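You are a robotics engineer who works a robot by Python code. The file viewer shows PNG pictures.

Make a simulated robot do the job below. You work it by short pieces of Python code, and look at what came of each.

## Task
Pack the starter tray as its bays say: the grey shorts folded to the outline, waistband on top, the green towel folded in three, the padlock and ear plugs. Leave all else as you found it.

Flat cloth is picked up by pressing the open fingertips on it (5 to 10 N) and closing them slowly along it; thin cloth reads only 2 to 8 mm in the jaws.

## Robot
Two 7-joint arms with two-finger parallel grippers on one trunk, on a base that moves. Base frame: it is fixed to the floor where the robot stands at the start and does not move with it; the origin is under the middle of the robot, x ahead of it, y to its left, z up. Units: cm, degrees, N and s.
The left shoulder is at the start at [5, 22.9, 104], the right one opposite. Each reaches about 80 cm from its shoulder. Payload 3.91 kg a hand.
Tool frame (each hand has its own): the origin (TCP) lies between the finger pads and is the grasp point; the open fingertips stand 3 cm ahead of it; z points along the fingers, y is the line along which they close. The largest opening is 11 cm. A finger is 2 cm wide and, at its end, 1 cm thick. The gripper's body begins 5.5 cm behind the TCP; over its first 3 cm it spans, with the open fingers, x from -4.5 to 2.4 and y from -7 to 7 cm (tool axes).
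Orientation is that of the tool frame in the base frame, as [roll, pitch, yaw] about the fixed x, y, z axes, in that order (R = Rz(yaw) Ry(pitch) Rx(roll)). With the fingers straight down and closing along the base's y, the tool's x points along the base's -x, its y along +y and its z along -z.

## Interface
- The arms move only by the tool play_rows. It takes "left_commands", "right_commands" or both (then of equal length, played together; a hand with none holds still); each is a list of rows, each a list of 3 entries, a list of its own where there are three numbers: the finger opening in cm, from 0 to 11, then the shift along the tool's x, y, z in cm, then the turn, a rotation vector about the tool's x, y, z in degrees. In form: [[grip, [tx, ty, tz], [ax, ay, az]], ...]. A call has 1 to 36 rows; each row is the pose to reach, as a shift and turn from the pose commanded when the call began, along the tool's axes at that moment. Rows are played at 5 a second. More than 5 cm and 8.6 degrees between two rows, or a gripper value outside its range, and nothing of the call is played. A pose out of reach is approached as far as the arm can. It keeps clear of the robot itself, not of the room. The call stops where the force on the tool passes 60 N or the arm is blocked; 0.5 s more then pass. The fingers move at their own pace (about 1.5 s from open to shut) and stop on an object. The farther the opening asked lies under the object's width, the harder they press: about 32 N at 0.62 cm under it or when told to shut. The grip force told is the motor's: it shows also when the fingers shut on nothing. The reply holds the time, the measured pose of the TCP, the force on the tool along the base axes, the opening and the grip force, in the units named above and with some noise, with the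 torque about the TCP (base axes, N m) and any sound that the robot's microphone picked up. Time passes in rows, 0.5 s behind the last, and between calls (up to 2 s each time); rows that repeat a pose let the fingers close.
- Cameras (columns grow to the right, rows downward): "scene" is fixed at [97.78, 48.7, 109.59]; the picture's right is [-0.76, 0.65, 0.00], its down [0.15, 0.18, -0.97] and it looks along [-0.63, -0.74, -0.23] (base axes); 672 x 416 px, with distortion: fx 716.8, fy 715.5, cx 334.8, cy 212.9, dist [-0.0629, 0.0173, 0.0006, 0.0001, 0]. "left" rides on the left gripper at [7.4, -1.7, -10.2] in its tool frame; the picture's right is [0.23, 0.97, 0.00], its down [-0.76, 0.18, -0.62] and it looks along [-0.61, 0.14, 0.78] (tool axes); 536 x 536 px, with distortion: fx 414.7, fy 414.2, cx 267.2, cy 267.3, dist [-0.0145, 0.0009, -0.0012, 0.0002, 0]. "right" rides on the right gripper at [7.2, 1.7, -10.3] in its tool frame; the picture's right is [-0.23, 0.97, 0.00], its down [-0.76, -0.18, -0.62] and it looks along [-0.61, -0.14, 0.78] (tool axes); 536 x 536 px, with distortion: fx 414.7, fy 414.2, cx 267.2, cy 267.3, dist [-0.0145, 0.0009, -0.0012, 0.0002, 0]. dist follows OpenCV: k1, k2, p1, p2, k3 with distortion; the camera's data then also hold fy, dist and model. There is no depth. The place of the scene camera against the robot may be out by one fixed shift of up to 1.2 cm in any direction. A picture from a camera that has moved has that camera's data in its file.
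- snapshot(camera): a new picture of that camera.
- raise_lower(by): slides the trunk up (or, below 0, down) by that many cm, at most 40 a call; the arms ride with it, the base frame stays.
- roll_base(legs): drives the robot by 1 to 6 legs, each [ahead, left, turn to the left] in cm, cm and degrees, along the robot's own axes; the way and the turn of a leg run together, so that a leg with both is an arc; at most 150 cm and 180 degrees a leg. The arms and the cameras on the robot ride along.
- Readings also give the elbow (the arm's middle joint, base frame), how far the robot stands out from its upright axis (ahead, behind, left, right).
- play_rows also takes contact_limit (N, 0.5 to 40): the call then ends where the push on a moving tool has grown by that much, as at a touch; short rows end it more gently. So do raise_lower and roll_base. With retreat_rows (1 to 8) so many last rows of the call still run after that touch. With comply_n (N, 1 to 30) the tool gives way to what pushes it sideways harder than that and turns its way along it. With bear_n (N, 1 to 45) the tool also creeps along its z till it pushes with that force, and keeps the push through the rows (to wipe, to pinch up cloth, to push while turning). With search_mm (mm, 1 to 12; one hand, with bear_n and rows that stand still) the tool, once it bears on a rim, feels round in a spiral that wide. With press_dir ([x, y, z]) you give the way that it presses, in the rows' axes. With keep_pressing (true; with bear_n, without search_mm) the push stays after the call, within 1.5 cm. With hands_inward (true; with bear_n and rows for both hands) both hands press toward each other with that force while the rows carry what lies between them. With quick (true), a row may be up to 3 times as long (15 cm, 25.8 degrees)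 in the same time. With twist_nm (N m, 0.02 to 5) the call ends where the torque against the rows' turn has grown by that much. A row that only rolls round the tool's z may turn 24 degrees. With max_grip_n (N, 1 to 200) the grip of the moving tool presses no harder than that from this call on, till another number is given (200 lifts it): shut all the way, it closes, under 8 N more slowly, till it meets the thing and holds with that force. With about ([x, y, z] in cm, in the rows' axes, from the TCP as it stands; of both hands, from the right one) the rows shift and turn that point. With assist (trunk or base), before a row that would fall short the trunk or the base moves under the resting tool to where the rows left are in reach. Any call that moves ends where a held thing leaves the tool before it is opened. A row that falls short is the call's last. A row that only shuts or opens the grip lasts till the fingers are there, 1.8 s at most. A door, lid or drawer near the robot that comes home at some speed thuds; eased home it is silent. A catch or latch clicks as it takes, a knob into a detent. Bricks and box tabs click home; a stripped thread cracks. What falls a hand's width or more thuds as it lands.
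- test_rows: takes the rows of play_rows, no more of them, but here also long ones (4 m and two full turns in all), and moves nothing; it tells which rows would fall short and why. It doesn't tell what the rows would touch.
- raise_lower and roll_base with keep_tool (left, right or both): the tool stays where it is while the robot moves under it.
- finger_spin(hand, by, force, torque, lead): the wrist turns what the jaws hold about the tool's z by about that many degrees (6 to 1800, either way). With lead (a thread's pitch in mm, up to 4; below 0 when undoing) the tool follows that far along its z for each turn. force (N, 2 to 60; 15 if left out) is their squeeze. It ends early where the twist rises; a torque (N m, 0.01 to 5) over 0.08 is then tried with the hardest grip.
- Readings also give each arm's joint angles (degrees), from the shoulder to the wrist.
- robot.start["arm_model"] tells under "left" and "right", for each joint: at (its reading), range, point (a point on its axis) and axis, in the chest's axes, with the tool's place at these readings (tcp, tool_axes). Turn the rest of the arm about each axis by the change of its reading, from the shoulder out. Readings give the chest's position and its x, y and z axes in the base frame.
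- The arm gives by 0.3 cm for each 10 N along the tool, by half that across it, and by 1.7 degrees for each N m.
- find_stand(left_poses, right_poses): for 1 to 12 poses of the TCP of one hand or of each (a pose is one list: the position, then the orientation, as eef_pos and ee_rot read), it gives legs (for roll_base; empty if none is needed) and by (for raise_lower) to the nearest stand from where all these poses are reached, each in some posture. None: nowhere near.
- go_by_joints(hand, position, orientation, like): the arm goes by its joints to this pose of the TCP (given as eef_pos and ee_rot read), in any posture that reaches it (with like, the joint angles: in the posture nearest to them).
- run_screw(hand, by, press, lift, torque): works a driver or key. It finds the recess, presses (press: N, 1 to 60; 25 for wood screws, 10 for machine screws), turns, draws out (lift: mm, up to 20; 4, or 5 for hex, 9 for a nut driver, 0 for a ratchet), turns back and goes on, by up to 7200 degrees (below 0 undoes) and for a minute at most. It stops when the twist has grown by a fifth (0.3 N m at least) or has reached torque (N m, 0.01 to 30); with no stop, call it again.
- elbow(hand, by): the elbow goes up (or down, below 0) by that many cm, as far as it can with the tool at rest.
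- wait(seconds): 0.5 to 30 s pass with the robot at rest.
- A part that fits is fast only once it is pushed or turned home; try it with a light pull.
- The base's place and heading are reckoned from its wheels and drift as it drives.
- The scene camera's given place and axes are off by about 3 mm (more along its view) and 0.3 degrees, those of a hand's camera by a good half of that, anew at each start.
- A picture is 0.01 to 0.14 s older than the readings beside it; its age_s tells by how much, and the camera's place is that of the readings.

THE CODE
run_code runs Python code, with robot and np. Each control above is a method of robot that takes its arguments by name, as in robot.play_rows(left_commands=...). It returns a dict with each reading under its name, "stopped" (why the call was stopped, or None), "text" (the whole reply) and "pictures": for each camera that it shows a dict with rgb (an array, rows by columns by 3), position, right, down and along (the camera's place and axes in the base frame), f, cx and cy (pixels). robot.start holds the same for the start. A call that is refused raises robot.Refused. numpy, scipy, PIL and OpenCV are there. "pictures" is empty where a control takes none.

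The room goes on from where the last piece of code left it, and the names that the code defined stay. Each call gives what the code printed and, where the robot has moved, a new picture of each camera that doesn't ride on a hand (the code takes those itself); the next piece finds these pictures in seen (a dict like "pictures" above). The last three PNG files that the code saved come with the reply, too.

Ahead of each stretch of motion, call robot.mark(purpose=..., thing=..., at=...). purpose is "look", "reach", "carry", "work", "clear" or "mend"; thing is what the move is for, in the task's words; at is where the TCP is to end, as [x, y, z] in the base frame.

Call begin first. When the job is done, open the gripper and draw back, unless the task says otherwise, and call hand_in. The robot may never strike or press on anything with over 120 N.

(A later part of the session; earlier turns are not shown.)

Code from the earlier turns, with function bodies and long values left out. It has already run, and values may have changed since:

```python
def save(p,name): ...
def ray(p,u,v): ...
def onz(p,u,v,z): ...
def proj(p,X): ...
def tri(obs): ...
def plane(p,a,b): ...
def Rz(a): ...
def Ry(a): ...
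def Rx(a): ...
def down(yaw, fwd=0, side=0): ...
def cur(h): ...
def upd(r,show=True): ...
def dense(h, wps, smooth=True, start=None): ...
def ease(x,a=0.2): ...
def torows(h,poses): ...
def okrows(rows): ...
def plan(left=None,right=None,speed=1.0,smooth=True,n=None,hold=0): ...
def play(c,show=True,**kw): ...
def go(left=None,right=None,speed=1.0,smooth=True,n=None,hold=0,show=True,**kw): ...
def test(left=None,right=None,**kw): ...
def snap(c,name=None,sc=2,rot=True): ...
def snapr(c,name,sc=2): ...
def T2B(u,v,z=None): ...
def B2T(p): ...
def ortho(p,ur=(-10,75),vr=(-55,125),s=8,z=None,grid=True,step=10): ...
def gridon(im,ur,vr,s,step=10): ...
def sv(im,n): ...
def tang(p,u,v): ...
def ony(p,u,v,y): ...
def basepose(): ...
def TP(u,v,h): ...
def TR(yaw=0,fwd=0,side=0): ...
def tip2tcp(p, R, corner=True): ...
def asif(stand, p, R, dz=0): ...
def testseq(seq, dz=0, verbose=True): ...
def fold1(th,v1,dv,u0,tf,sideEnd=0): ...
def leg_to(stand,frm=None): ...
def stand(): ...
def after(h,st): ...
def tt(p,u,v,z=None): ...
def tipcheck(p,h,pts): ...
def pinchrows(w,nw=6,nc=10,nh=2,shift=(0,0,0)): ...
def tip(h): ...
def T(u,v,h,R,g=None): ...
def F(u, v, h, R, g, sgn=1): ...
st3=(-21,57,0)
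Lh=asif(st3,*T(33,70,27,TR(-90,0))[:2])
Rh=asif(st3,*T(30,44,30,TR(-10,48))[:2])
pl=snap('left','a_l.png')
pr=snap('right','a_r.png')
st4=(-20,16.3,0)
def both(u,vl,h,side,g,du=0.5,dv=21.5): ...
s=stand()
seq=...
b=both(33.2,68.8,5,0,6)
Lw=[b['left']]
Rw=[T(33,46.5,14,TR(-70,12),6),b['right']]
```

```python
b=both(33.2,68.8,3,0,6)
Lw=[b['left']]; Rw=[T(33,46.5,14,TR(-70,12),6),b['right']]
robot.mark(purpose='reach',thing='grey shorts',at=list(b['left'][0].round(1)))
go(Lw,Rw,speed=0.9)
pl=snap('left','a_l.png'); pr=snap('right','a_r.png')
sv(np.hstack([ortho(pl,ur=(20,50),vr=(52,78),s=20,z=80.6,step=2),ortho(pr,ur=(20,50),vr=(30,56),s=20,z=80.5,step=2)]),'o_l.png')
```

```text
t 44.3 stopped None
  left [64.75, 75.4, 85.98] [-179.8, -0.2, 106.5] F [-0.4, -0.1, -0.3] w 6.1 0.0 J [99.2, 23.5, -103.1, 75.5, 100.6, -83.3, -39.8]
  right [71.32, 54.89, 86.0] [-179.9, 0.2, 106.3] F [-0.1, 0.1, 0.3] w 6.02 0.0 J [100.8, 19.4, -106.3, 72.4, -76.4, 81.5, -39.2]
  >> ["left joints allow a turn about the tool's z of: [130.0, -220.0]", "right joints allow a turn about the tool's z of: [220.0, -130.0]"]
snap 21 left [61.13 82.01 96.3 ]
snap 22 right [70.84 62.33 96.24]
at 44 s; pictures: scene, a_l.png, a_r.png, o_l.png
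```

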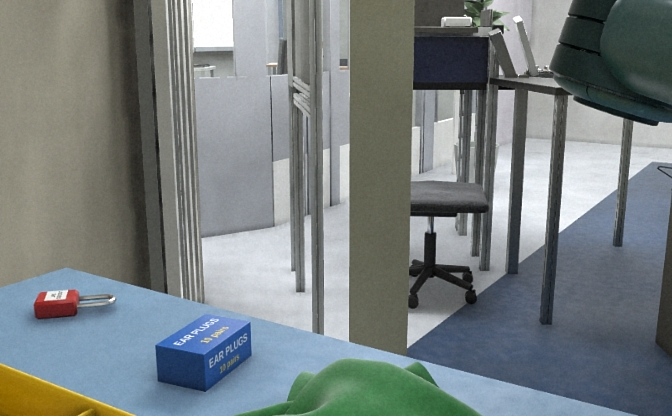

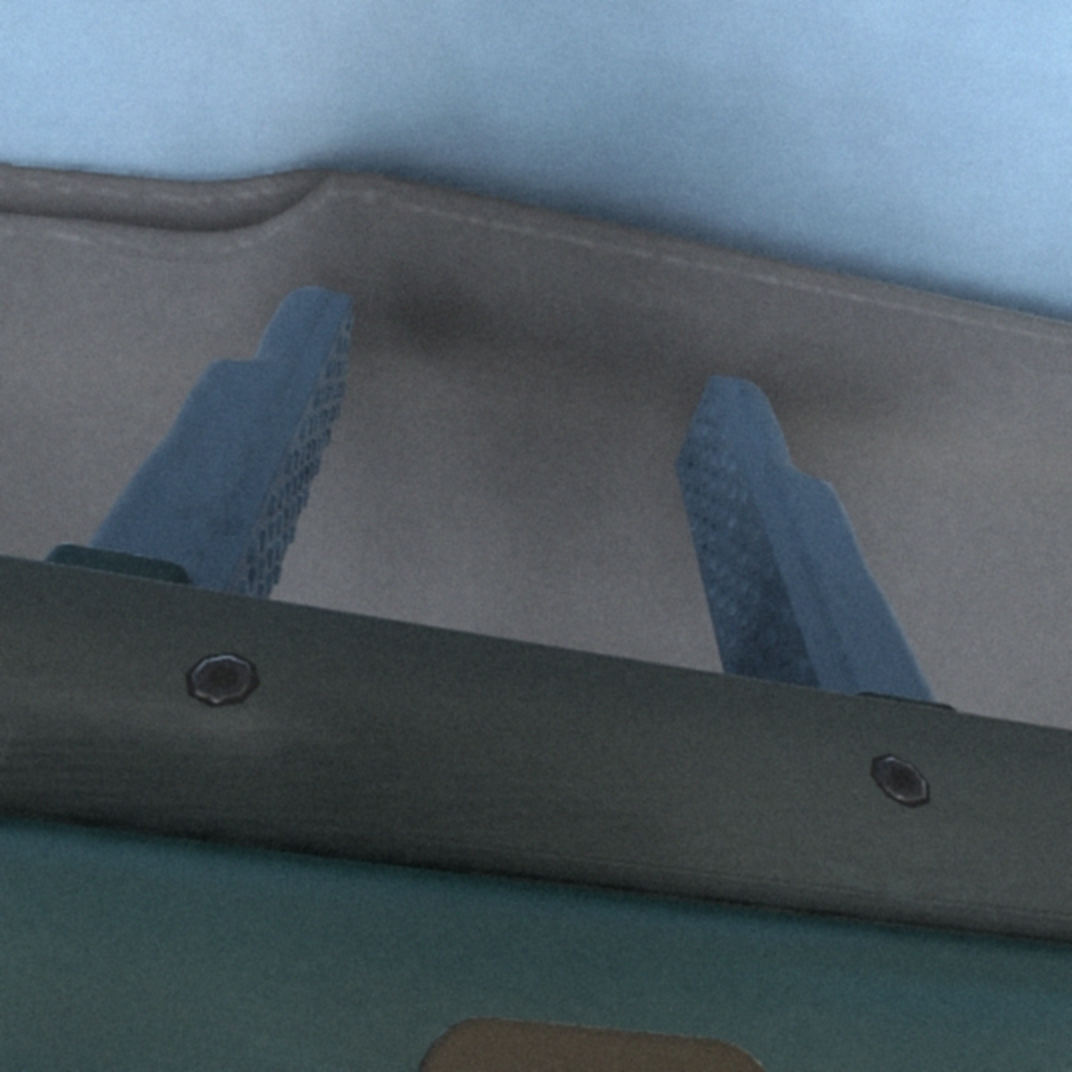

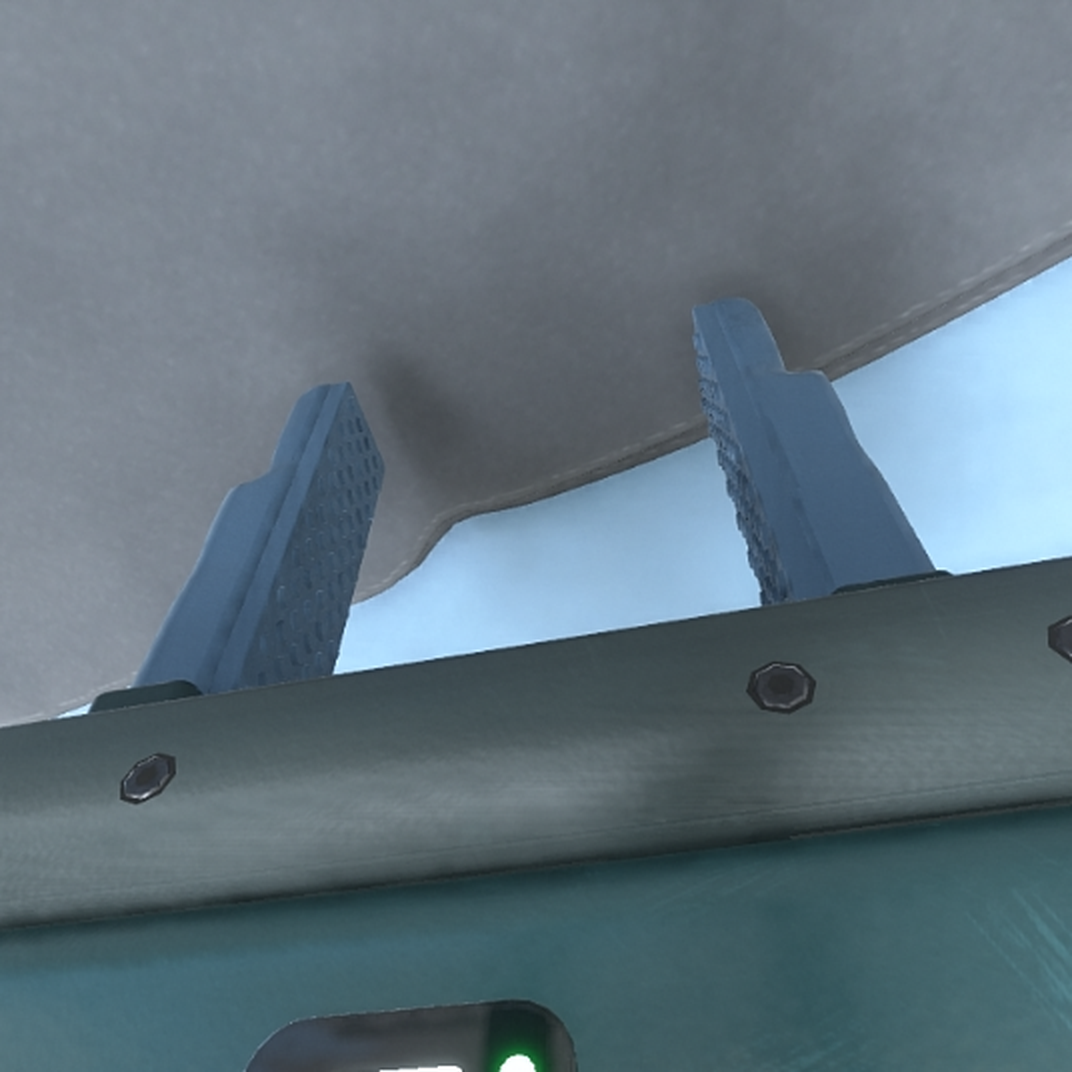

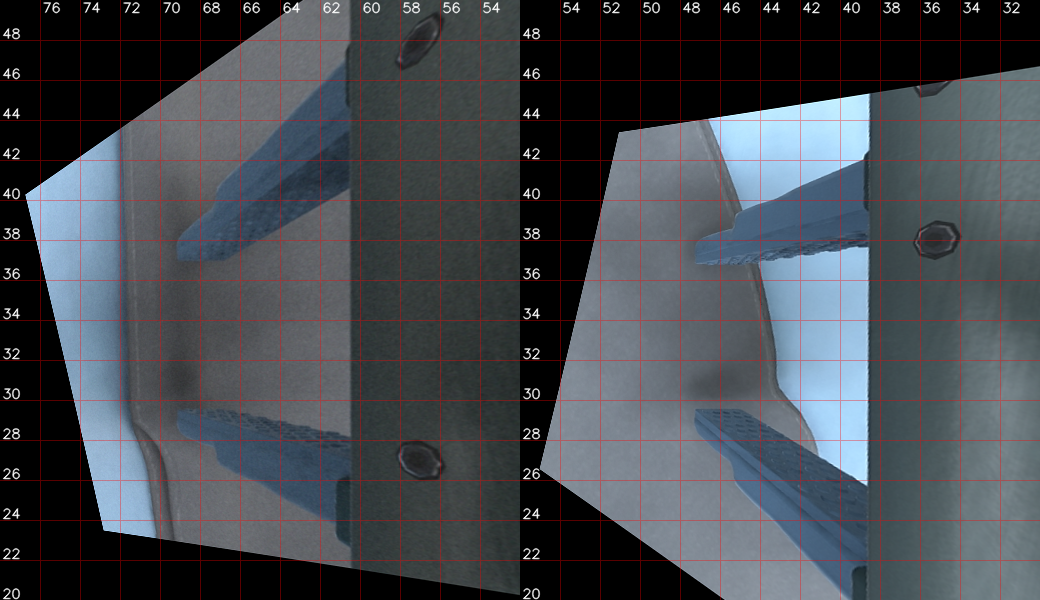

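```python
b=both(33.2,68.8,1.1,0,6,dv=21.9)
robot.mark(purpose='work',thing='grey shorts',at=list(b['left'][0].round(1)))
go([b['left']],[b['right']],n=2,show=False)
play({'left_commands':pinchrows(6,6,14,2),'right_commands':pinchrows(6,6,14,2)},bear_n=8)
print(tip('left'),tip('right'))
pl=snap('left','a_l.png'); pr=snap('right','a_r.png')
```

```text
t 55.5 stopped None
  left [64.86, 75.28, 83.33] [179.4, 0.1, 106.5] F [1.2, -0.8, 8.1] w 0.82 24.2 J [96.6, 23.3, -104.4, 75.6, 98.6, -79.7, -39.3]
  right [71.39, 54.62, 83.21] [179.6, -0.2, 106.4] F [-0.4, 1.1, 8.7] w 0.82 24.3 J [97.9, 20.0, -107.2, 73.0, -78.6, 78.1, -39.1]
  >> ["left joints allow a turn about the tool's z of: [130.0, -210.0]", "right joints allow a turn about the tool's z of: [220.0, -130.0]"]
[33.29 68.68  0.33] [33.71 47.03  0.21]
snap 23 left [61.08 81.9  93.59]
snap 24 right [70.81 61.95 93.56]
at 56 s; pictures: scene, a_l.png, a_r.png
```

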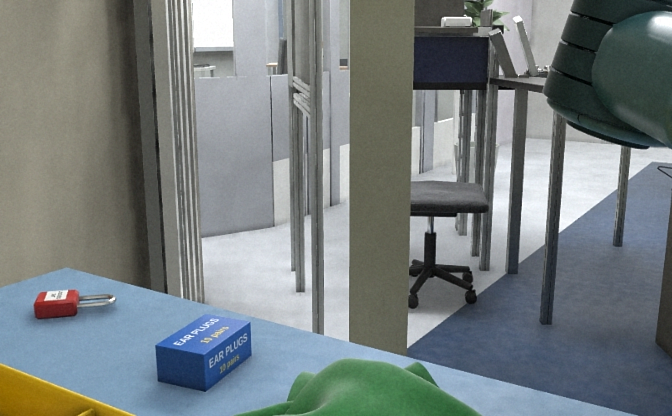

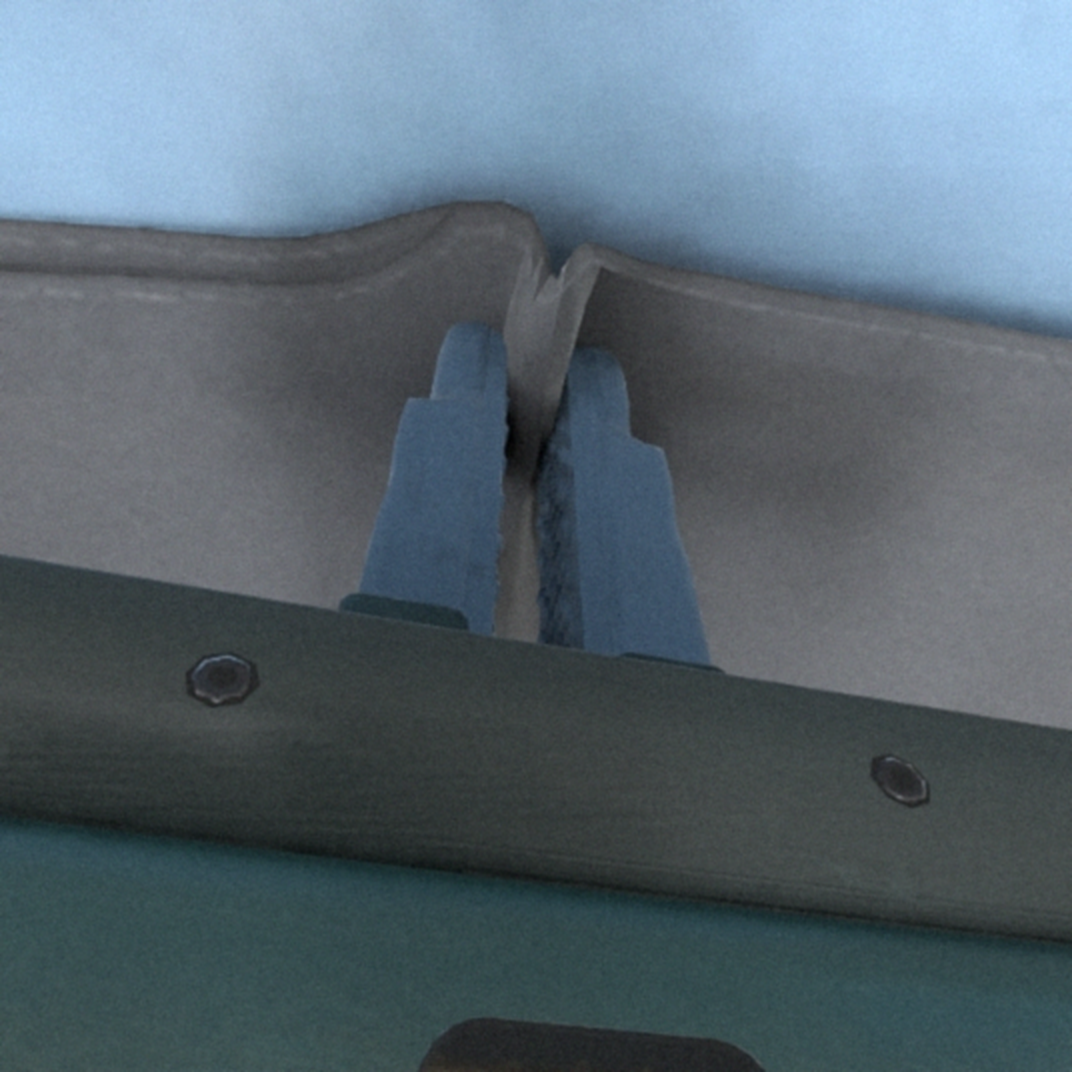

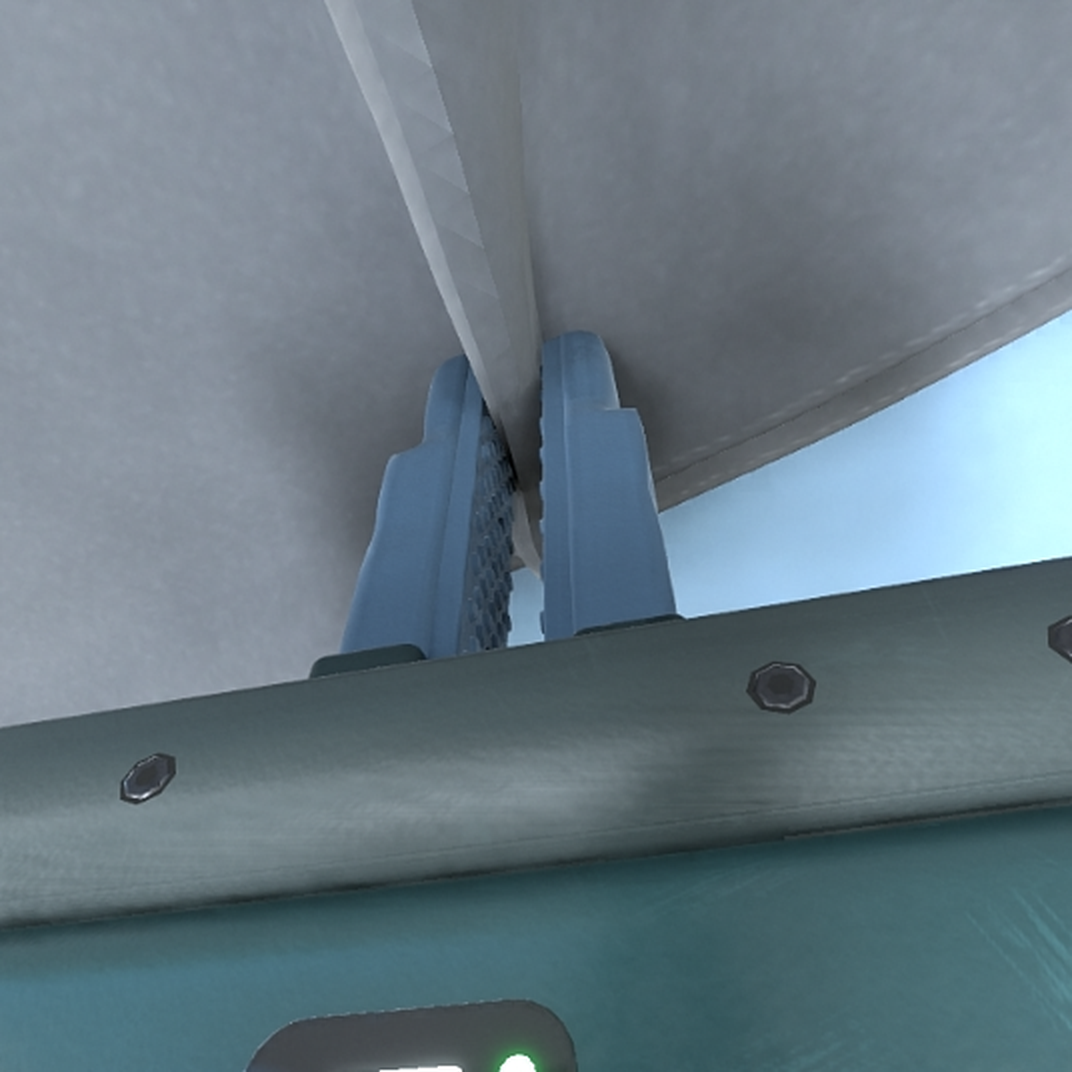

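```python
b=both(33.3,68.7,8,0,0,du=0.4,dv=21.7)
robot.mark(purpose='carry',thing='grey shorts',at=list(b['left'][0].round(1)))
go([b['left']],[b['right']],n=5)
pl=snap('left','a_l.png'); pr=snap('right','a_r.png')
```

```text
t 57.0 stopped None
  left [64.89, 75.36, 90.56] [-179.8, 0.3, 106.4] F [0.0, -1.6, -0.5] w 0.8 24.3 J [102.0, 23.5, -99.7, 74.2, 102.3, -88.3, -40.6]
  right [71.45, 54.64, 90.63] [-179.7, 0.0, 106.4] F [-0.4, 1.4, -1.1] w 0.8 24.7 J [104.1, 19.8, -103.4, 71.4, -74.5, 86.5, -40.3]
  >> ["left joints allow a turn about the tool's z of: [130.0, -230.0]", "right joints allow a turn about the tool's z of: [230.0, -130.0]"]
snap 25 left [ 61.25  82.06 100.8 ]
snap 26 right [ 70.99  62.06 100.9 ]
at 57 s; pictures: scene, a_l.png, a_r.png
```

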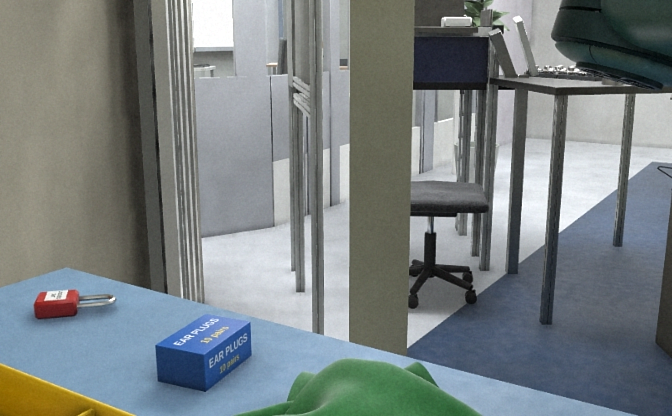

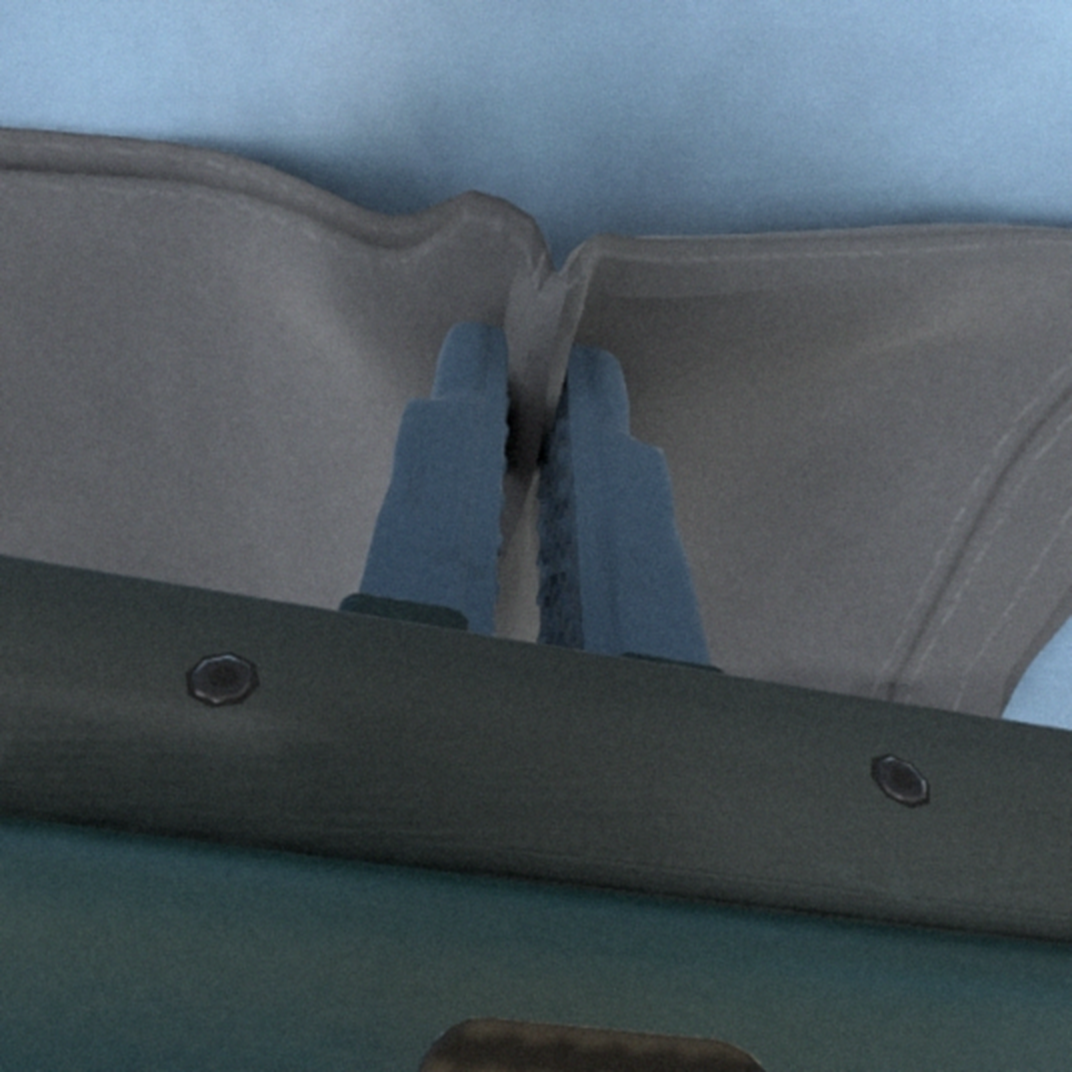

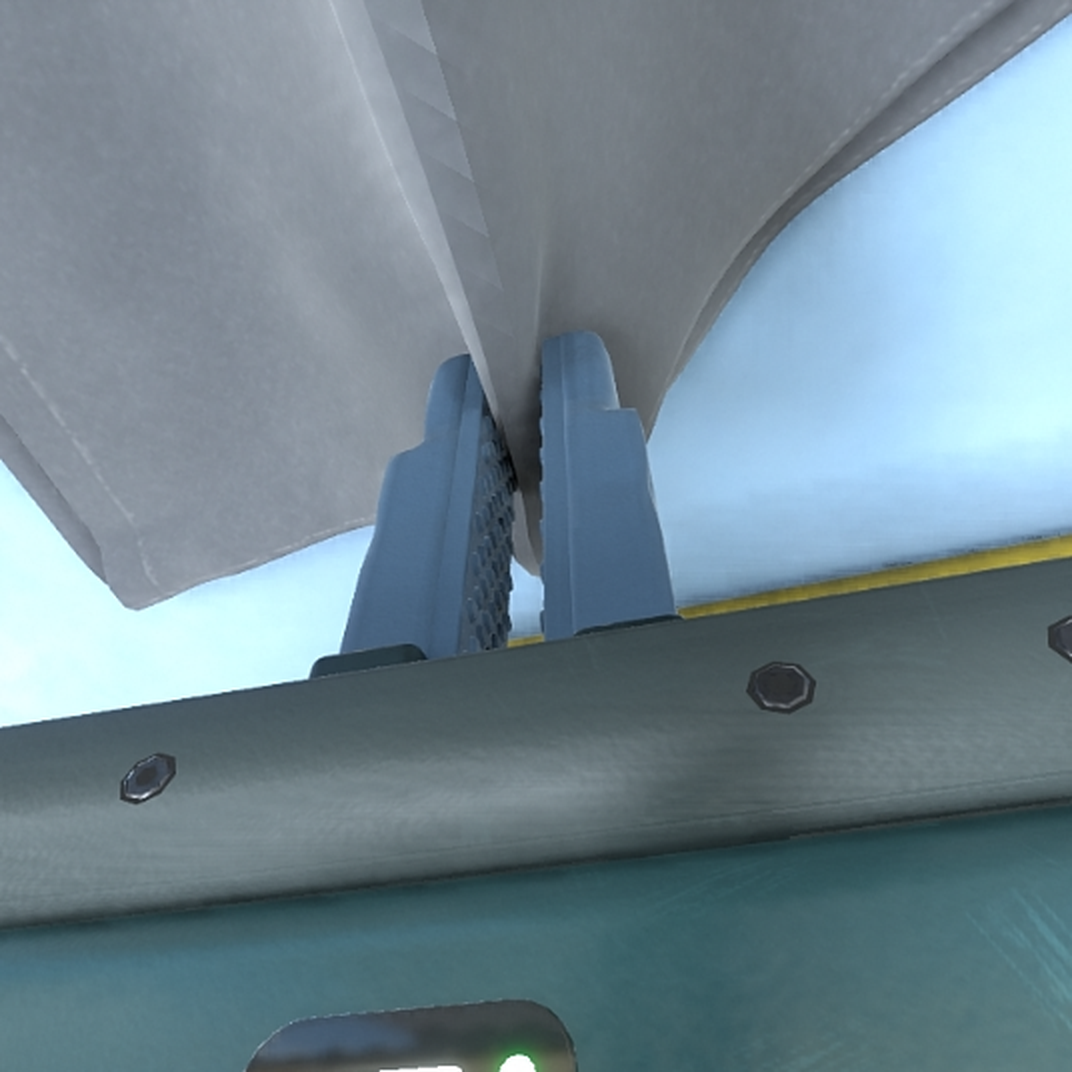

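```python
b1=both(34,68.7,19,5,0,du=0.3,dv=21.5); b2=both(42,68.7,31,32,0,du=0.3,dv=21.5)
robot.mark(purpose='carry',thing='grey shorts',at=list(b2['left'][0].round(1)))
go([b1['left'],b2['left']],[b1['right'],b2['right']],speed=0.6)
pl=snap('left','a_l0.png'); pr=snap('right','a_r0.png')
```

```text
t 60.0 stopped None
  left [71.86, 77.28, 113.52] [148.1, -0.1, 106.0] F [-0.2, -0.8, -1.1] w 0.77 23.0 J [121.1, 18.3, -94.5, 61.8, 91.7, -85.3, -47.1]
  right [78.1, 56.75, 113.48] [148.0, 0.1, 106.6] F [-0.7, 0.3, -1.4] w 0.77 23.3 J [123.2, 15.3, -99.0, 59.9, -84.7, 83.2, -45.9]
  >> ["left joints allow a turn about the tool's z of: [120.0, -220.0]", "right joints allow a turn about the tool's z of: [220.0, -120.0]"]
snap 27 left [ 63.27  82.49 121.35]
snap 28 right [ 72.06  62.51 123.08]
at 61 s; pictures: scene, a_l0.png, a_r0.png
```

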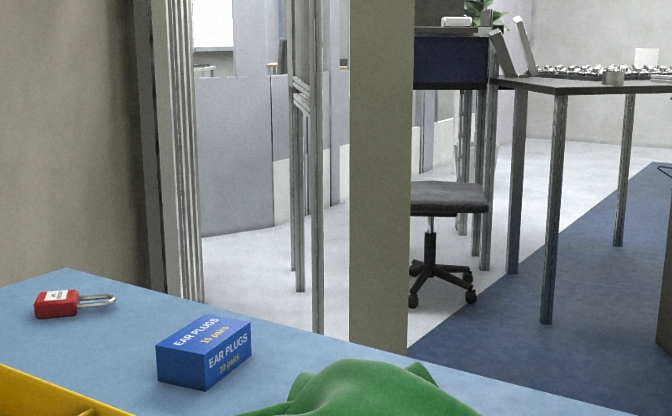

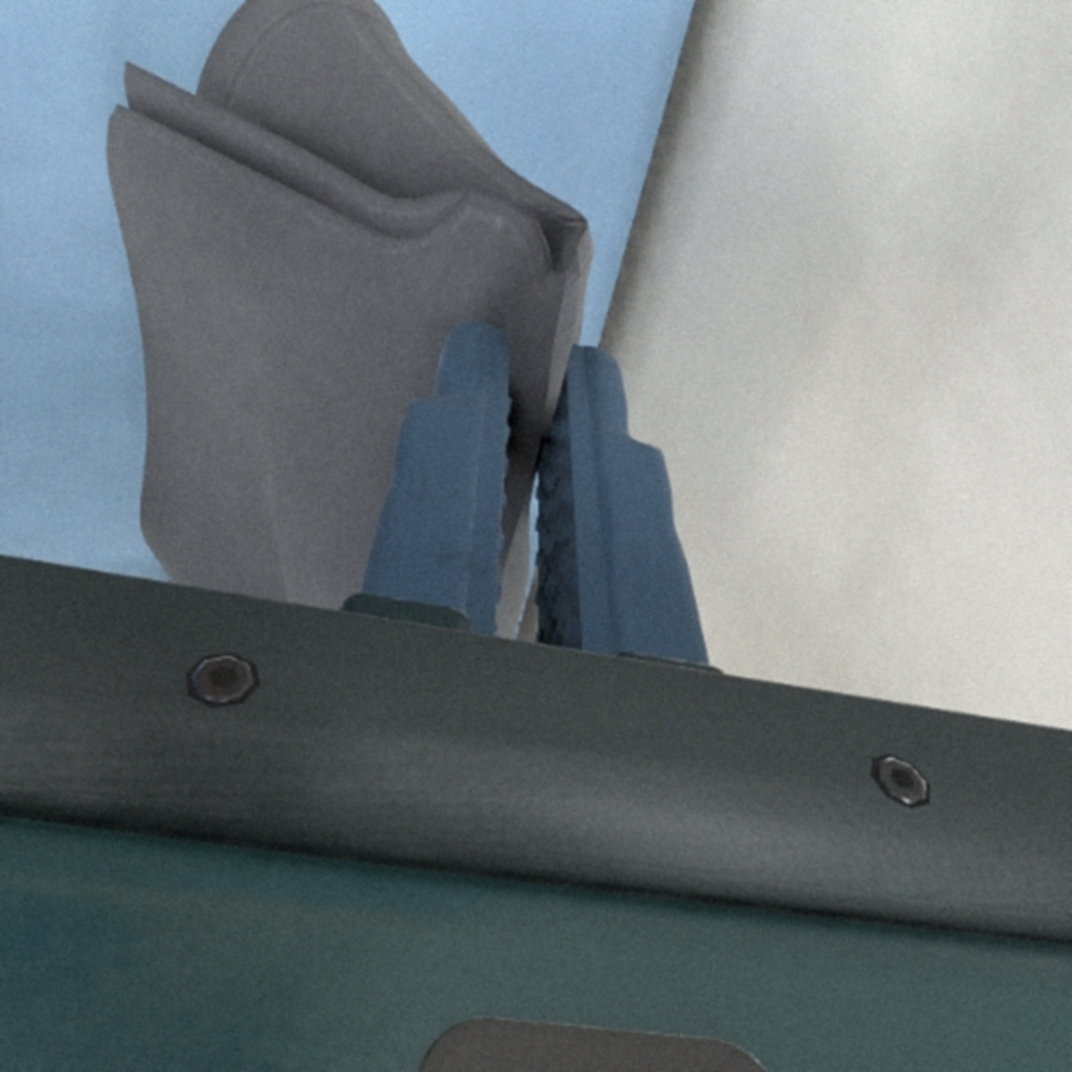

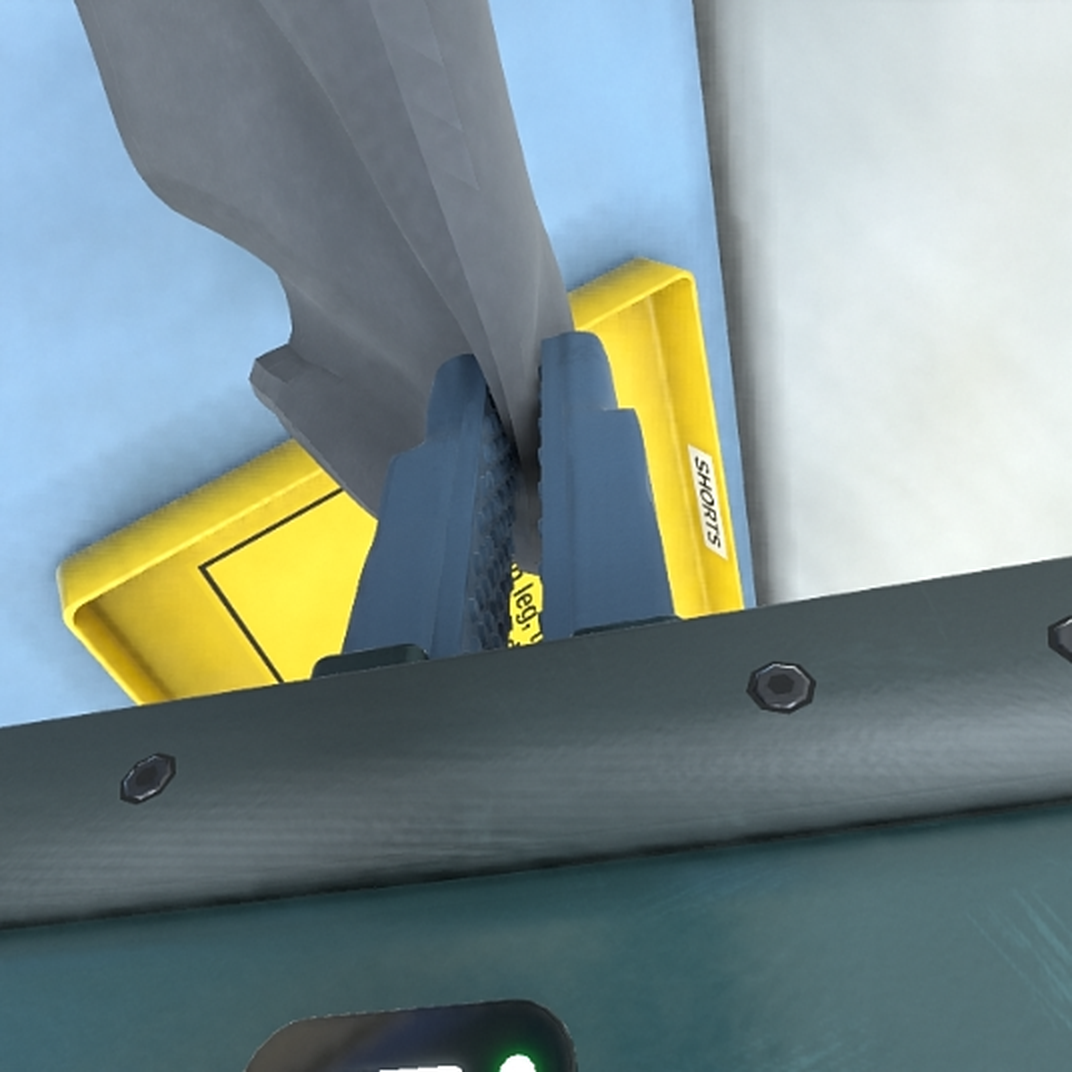

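```python
print('outline near-left',tt(pr,203,567,80.3),tt(pr,340,490,80.3),tt(pr,282,680,80.3),'rim far-left',tt(pr,692,275,84.5))
st4=(-20.3,16.0,0.3)
robot.mark(purpose='carry',thing='grey shorts',at=after('left',st4))
r=upd(robot.roll_base(legs=[leg_to(st4)])); print(stand(),tip('left'),tip('right'))
pl=snap('left','a_l.png'); pr=snap('right','a_r.png')
```

```text
outline near-left [34.  29.1 80.3] [42.7 29.5 80.3] [34.4 19.2 80.3] rim far-left [66.5 33.9 84.5]
t 65.2 stopped None
  left [83.86, 38.75, 113.46] [148.1, -0.1, 106.4] F [-0.3, -0.7, -1.0] w 0.77 23.5 J [121.1, 18.3, -94.5, 61.8, 91.7, -85.3, -47.1]
  right [90.21, 18.23, 113.47] [148.0, 0.1, 106.9] F [-0.1, 0.3, -1.4] w 0.77 23.6 J [123.2, 15.4, -99.0, 60.0, -84.7, 83.2, -45.8]
[-20.55  15.73   0.5 ] [42.75 28.28 30.91] [43.06  6.81 30.93]
snap 29 left [ 75.26  43.89 121.32]
snap 30 right [ 84.18  23.96 123.08]
at 66 s; pictures: scene, a_l.png, a_r.png
```

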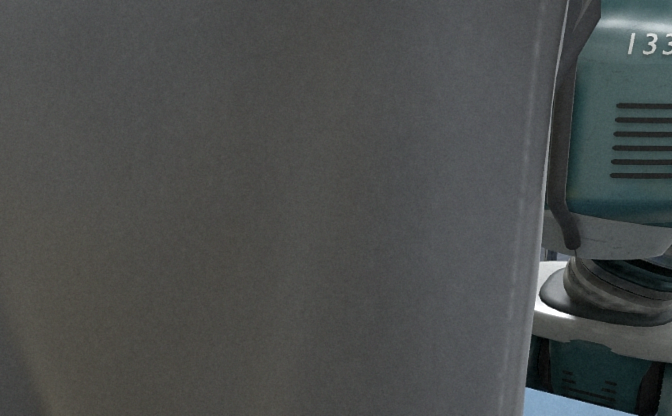

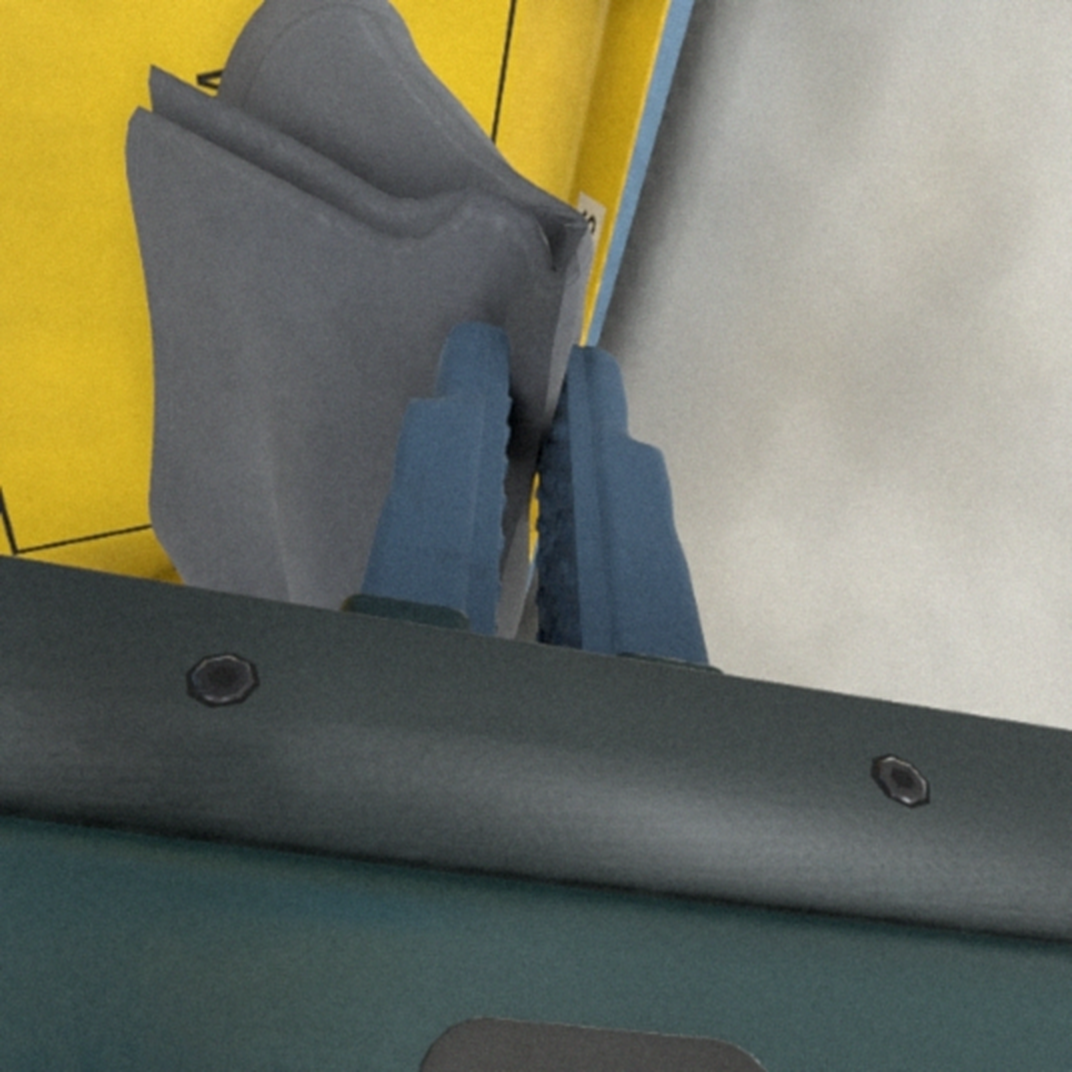

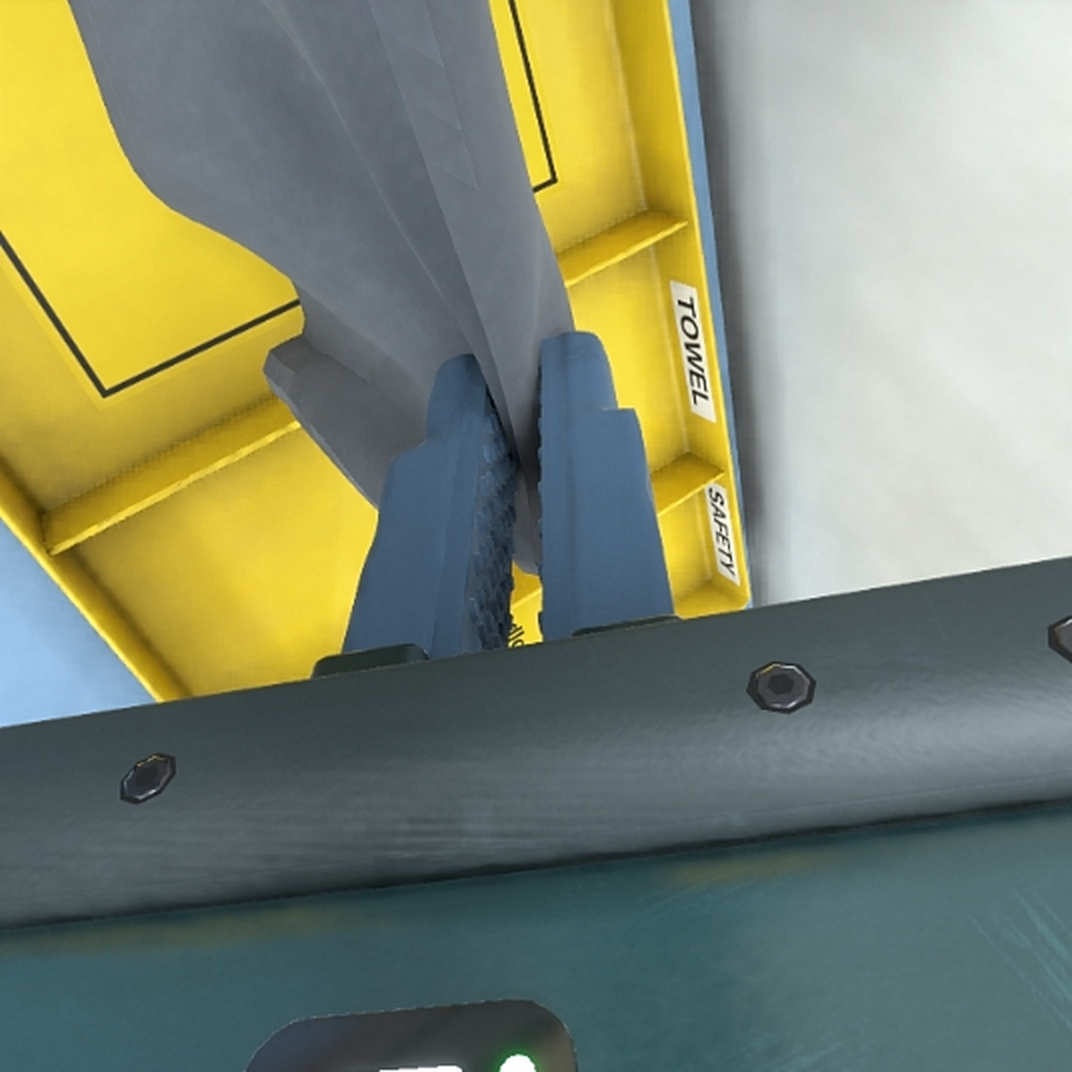

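```python
print('near-right',tt(pr,106,395,80.3),tt(pl,16,552,80.3),'far-right',tt(pr,555,181,80.3),'far line',tt(pl,514,2,80.3),tt(pl,494,140,80.3))
print('divider',tt(pr,52,554,84),tt(pr,686,222,84),tt(pr,722,473,84))
X,e=tri([(pr,106/2,395/2),(pl,16/2,552/2)]);print(B2T(X),e)
```

```text
near-right [35.3 -0.4 80.3] [34.8  0.8 80.3] far-right [61.8  0.6 80.3] far line [60.  30.7 80.3] [60.4 24.2 80.3]
divider [29.8 -4.8 84. ] [67.8 -3.3 84. ] [ 68.5 -21.8  84. ]
[34.98177044 -1.25927411 77.78340245] [0.2, 0.2]
at 66 s; pictures: none, as the robot has not moved
```

```python
def bb(u,h,side): return both(u,27.7+(u-38)*0.033,h,side,0,du=0.7,dv=21.5)
A=[bb(54,28.5,56),bb(62,24.5,72)]
r=test([a['left'] for a in A],[a['right'] for a in A],speed=0.55)
B=[bb(62,24.5,72),bb(59,19.8,62),bb(51,11.8,42),bb(43.5,5.2,24),bb(38,2.3,14)]
print(testseq([(stand(),b) for b in B]))
if 'every row' in r['text']:
    robot.mark(purpose='carry',thing='grey shorts',at=list(B[-1]['left'][0].round(1)))
    go([a['left'] for a in A],[a['right'] for a in A],speed=0.55)
    pl=snap('left','a_l.png'); pr=snap('right','a_r.png')
```

```text
13 rows: every row is in reach
every row is in reach
t 69.0 stopped None
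  left [101.02, 43.94, 105.38] [108.0, -0.2, 106.3] F [-0.1, -0.8, -0.7] w 0.71 21.6 J [102.4, 9.9, -103.9, 43.8, 49.3, -36.7, -27.8]
  right [107.84, 23.61, 105.38] [108.2, -0.1, 106.3] F [0.3, -0.1, -1.6] w 0.71 21.7 J [103.8, 4.1, -110.8, 37.1, -124.2, 35.2, -26.6]
  >> ["left joints allow a turn about the tool's z of: [160.0, -260.0]", "right joints allow a turn about the tool's z of: [220.0, -150.0]"]
snap 31 left [ 89.17  48.19 106.97]
snap 32 right [ 96.8   27.93 110.22]
at 70 s; pictures: scene, a_l.png, a_r.png
```

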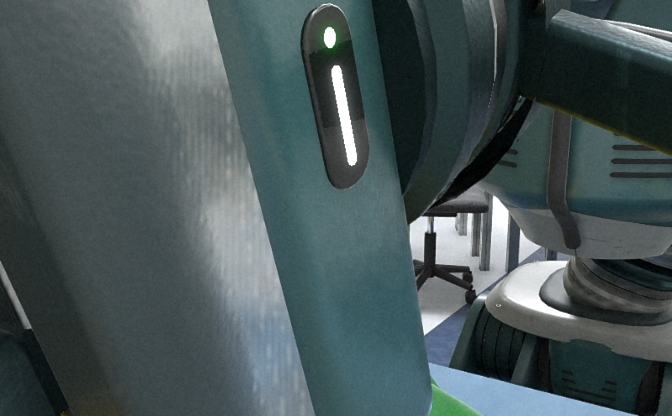

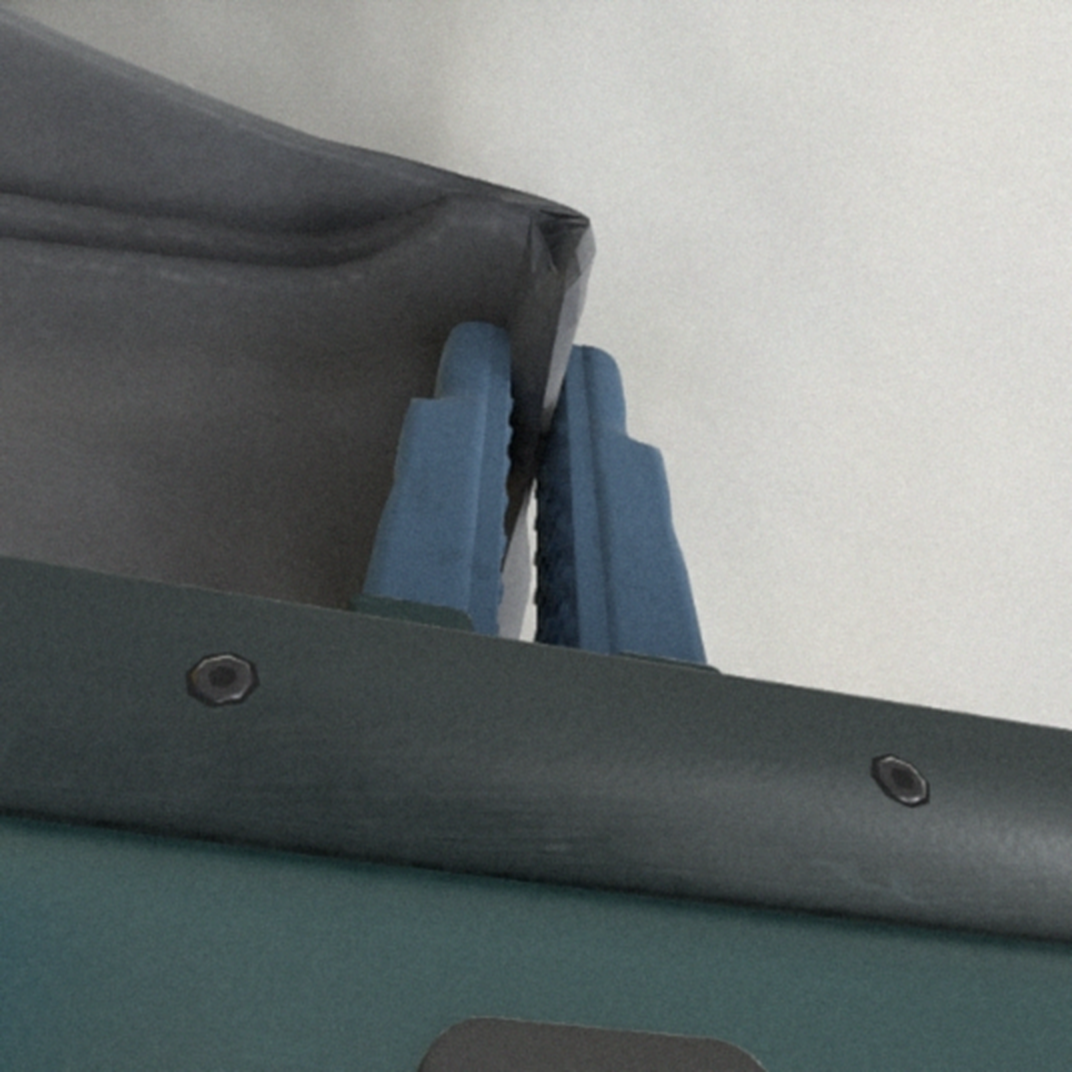

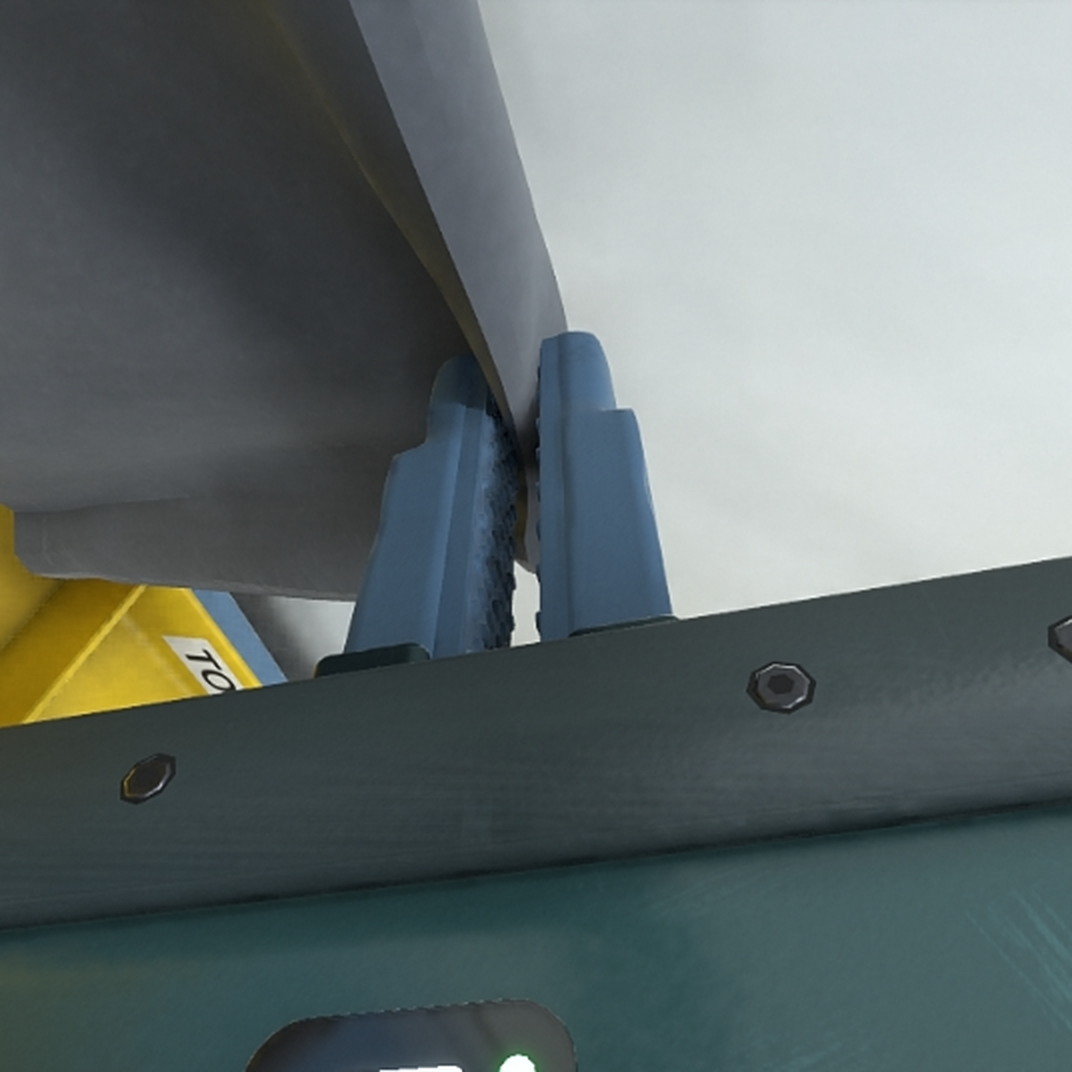

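```python
B=[bb(59,20.5,62),bb(51,11.8,42),bb(43.5,5.4,24),bb(38.3,2.4,14)]
go([a['left'] for a in B],[a['right'] for a in B],speed=0.5)
print(tip('left'),tip('right'))
pl=snap('left','a_l.png'); pr=snap('right','a_r.png')
```

```text
t 74.6 stopped None
  left [80.66, 37.16, 85.48] [165.7, 0.3, 106.4] F [0.7, -0.5, 0.8] w 0.65 19.1 J [98.0, 23.9, -102.7, 78.1, 87.6, -73.6, -35.2]
  right [87.35, 16.74, 85.39] [165.5, 0.2, 106.3] F [0.2, 0.5, 0.4] w 0.65 19.3 J [100.7, 21.5, -107.6, 76.4, -89.2, 71.0, -34.1]
  >> ["left joints allow a turn about the tool's z of: [130.0, -200.0]", "right joints allow a turn about the tool's z of: [210.0, -130.0]"]
[38.39 27.64  2.57] [39.05  6.17  2.49]
snap 33 left [74.6  43.14 94.98]
snap 34 right [84.31 23.43 95.75]
at 75 s; pictures: scene, a_l.png, a_r.png
```

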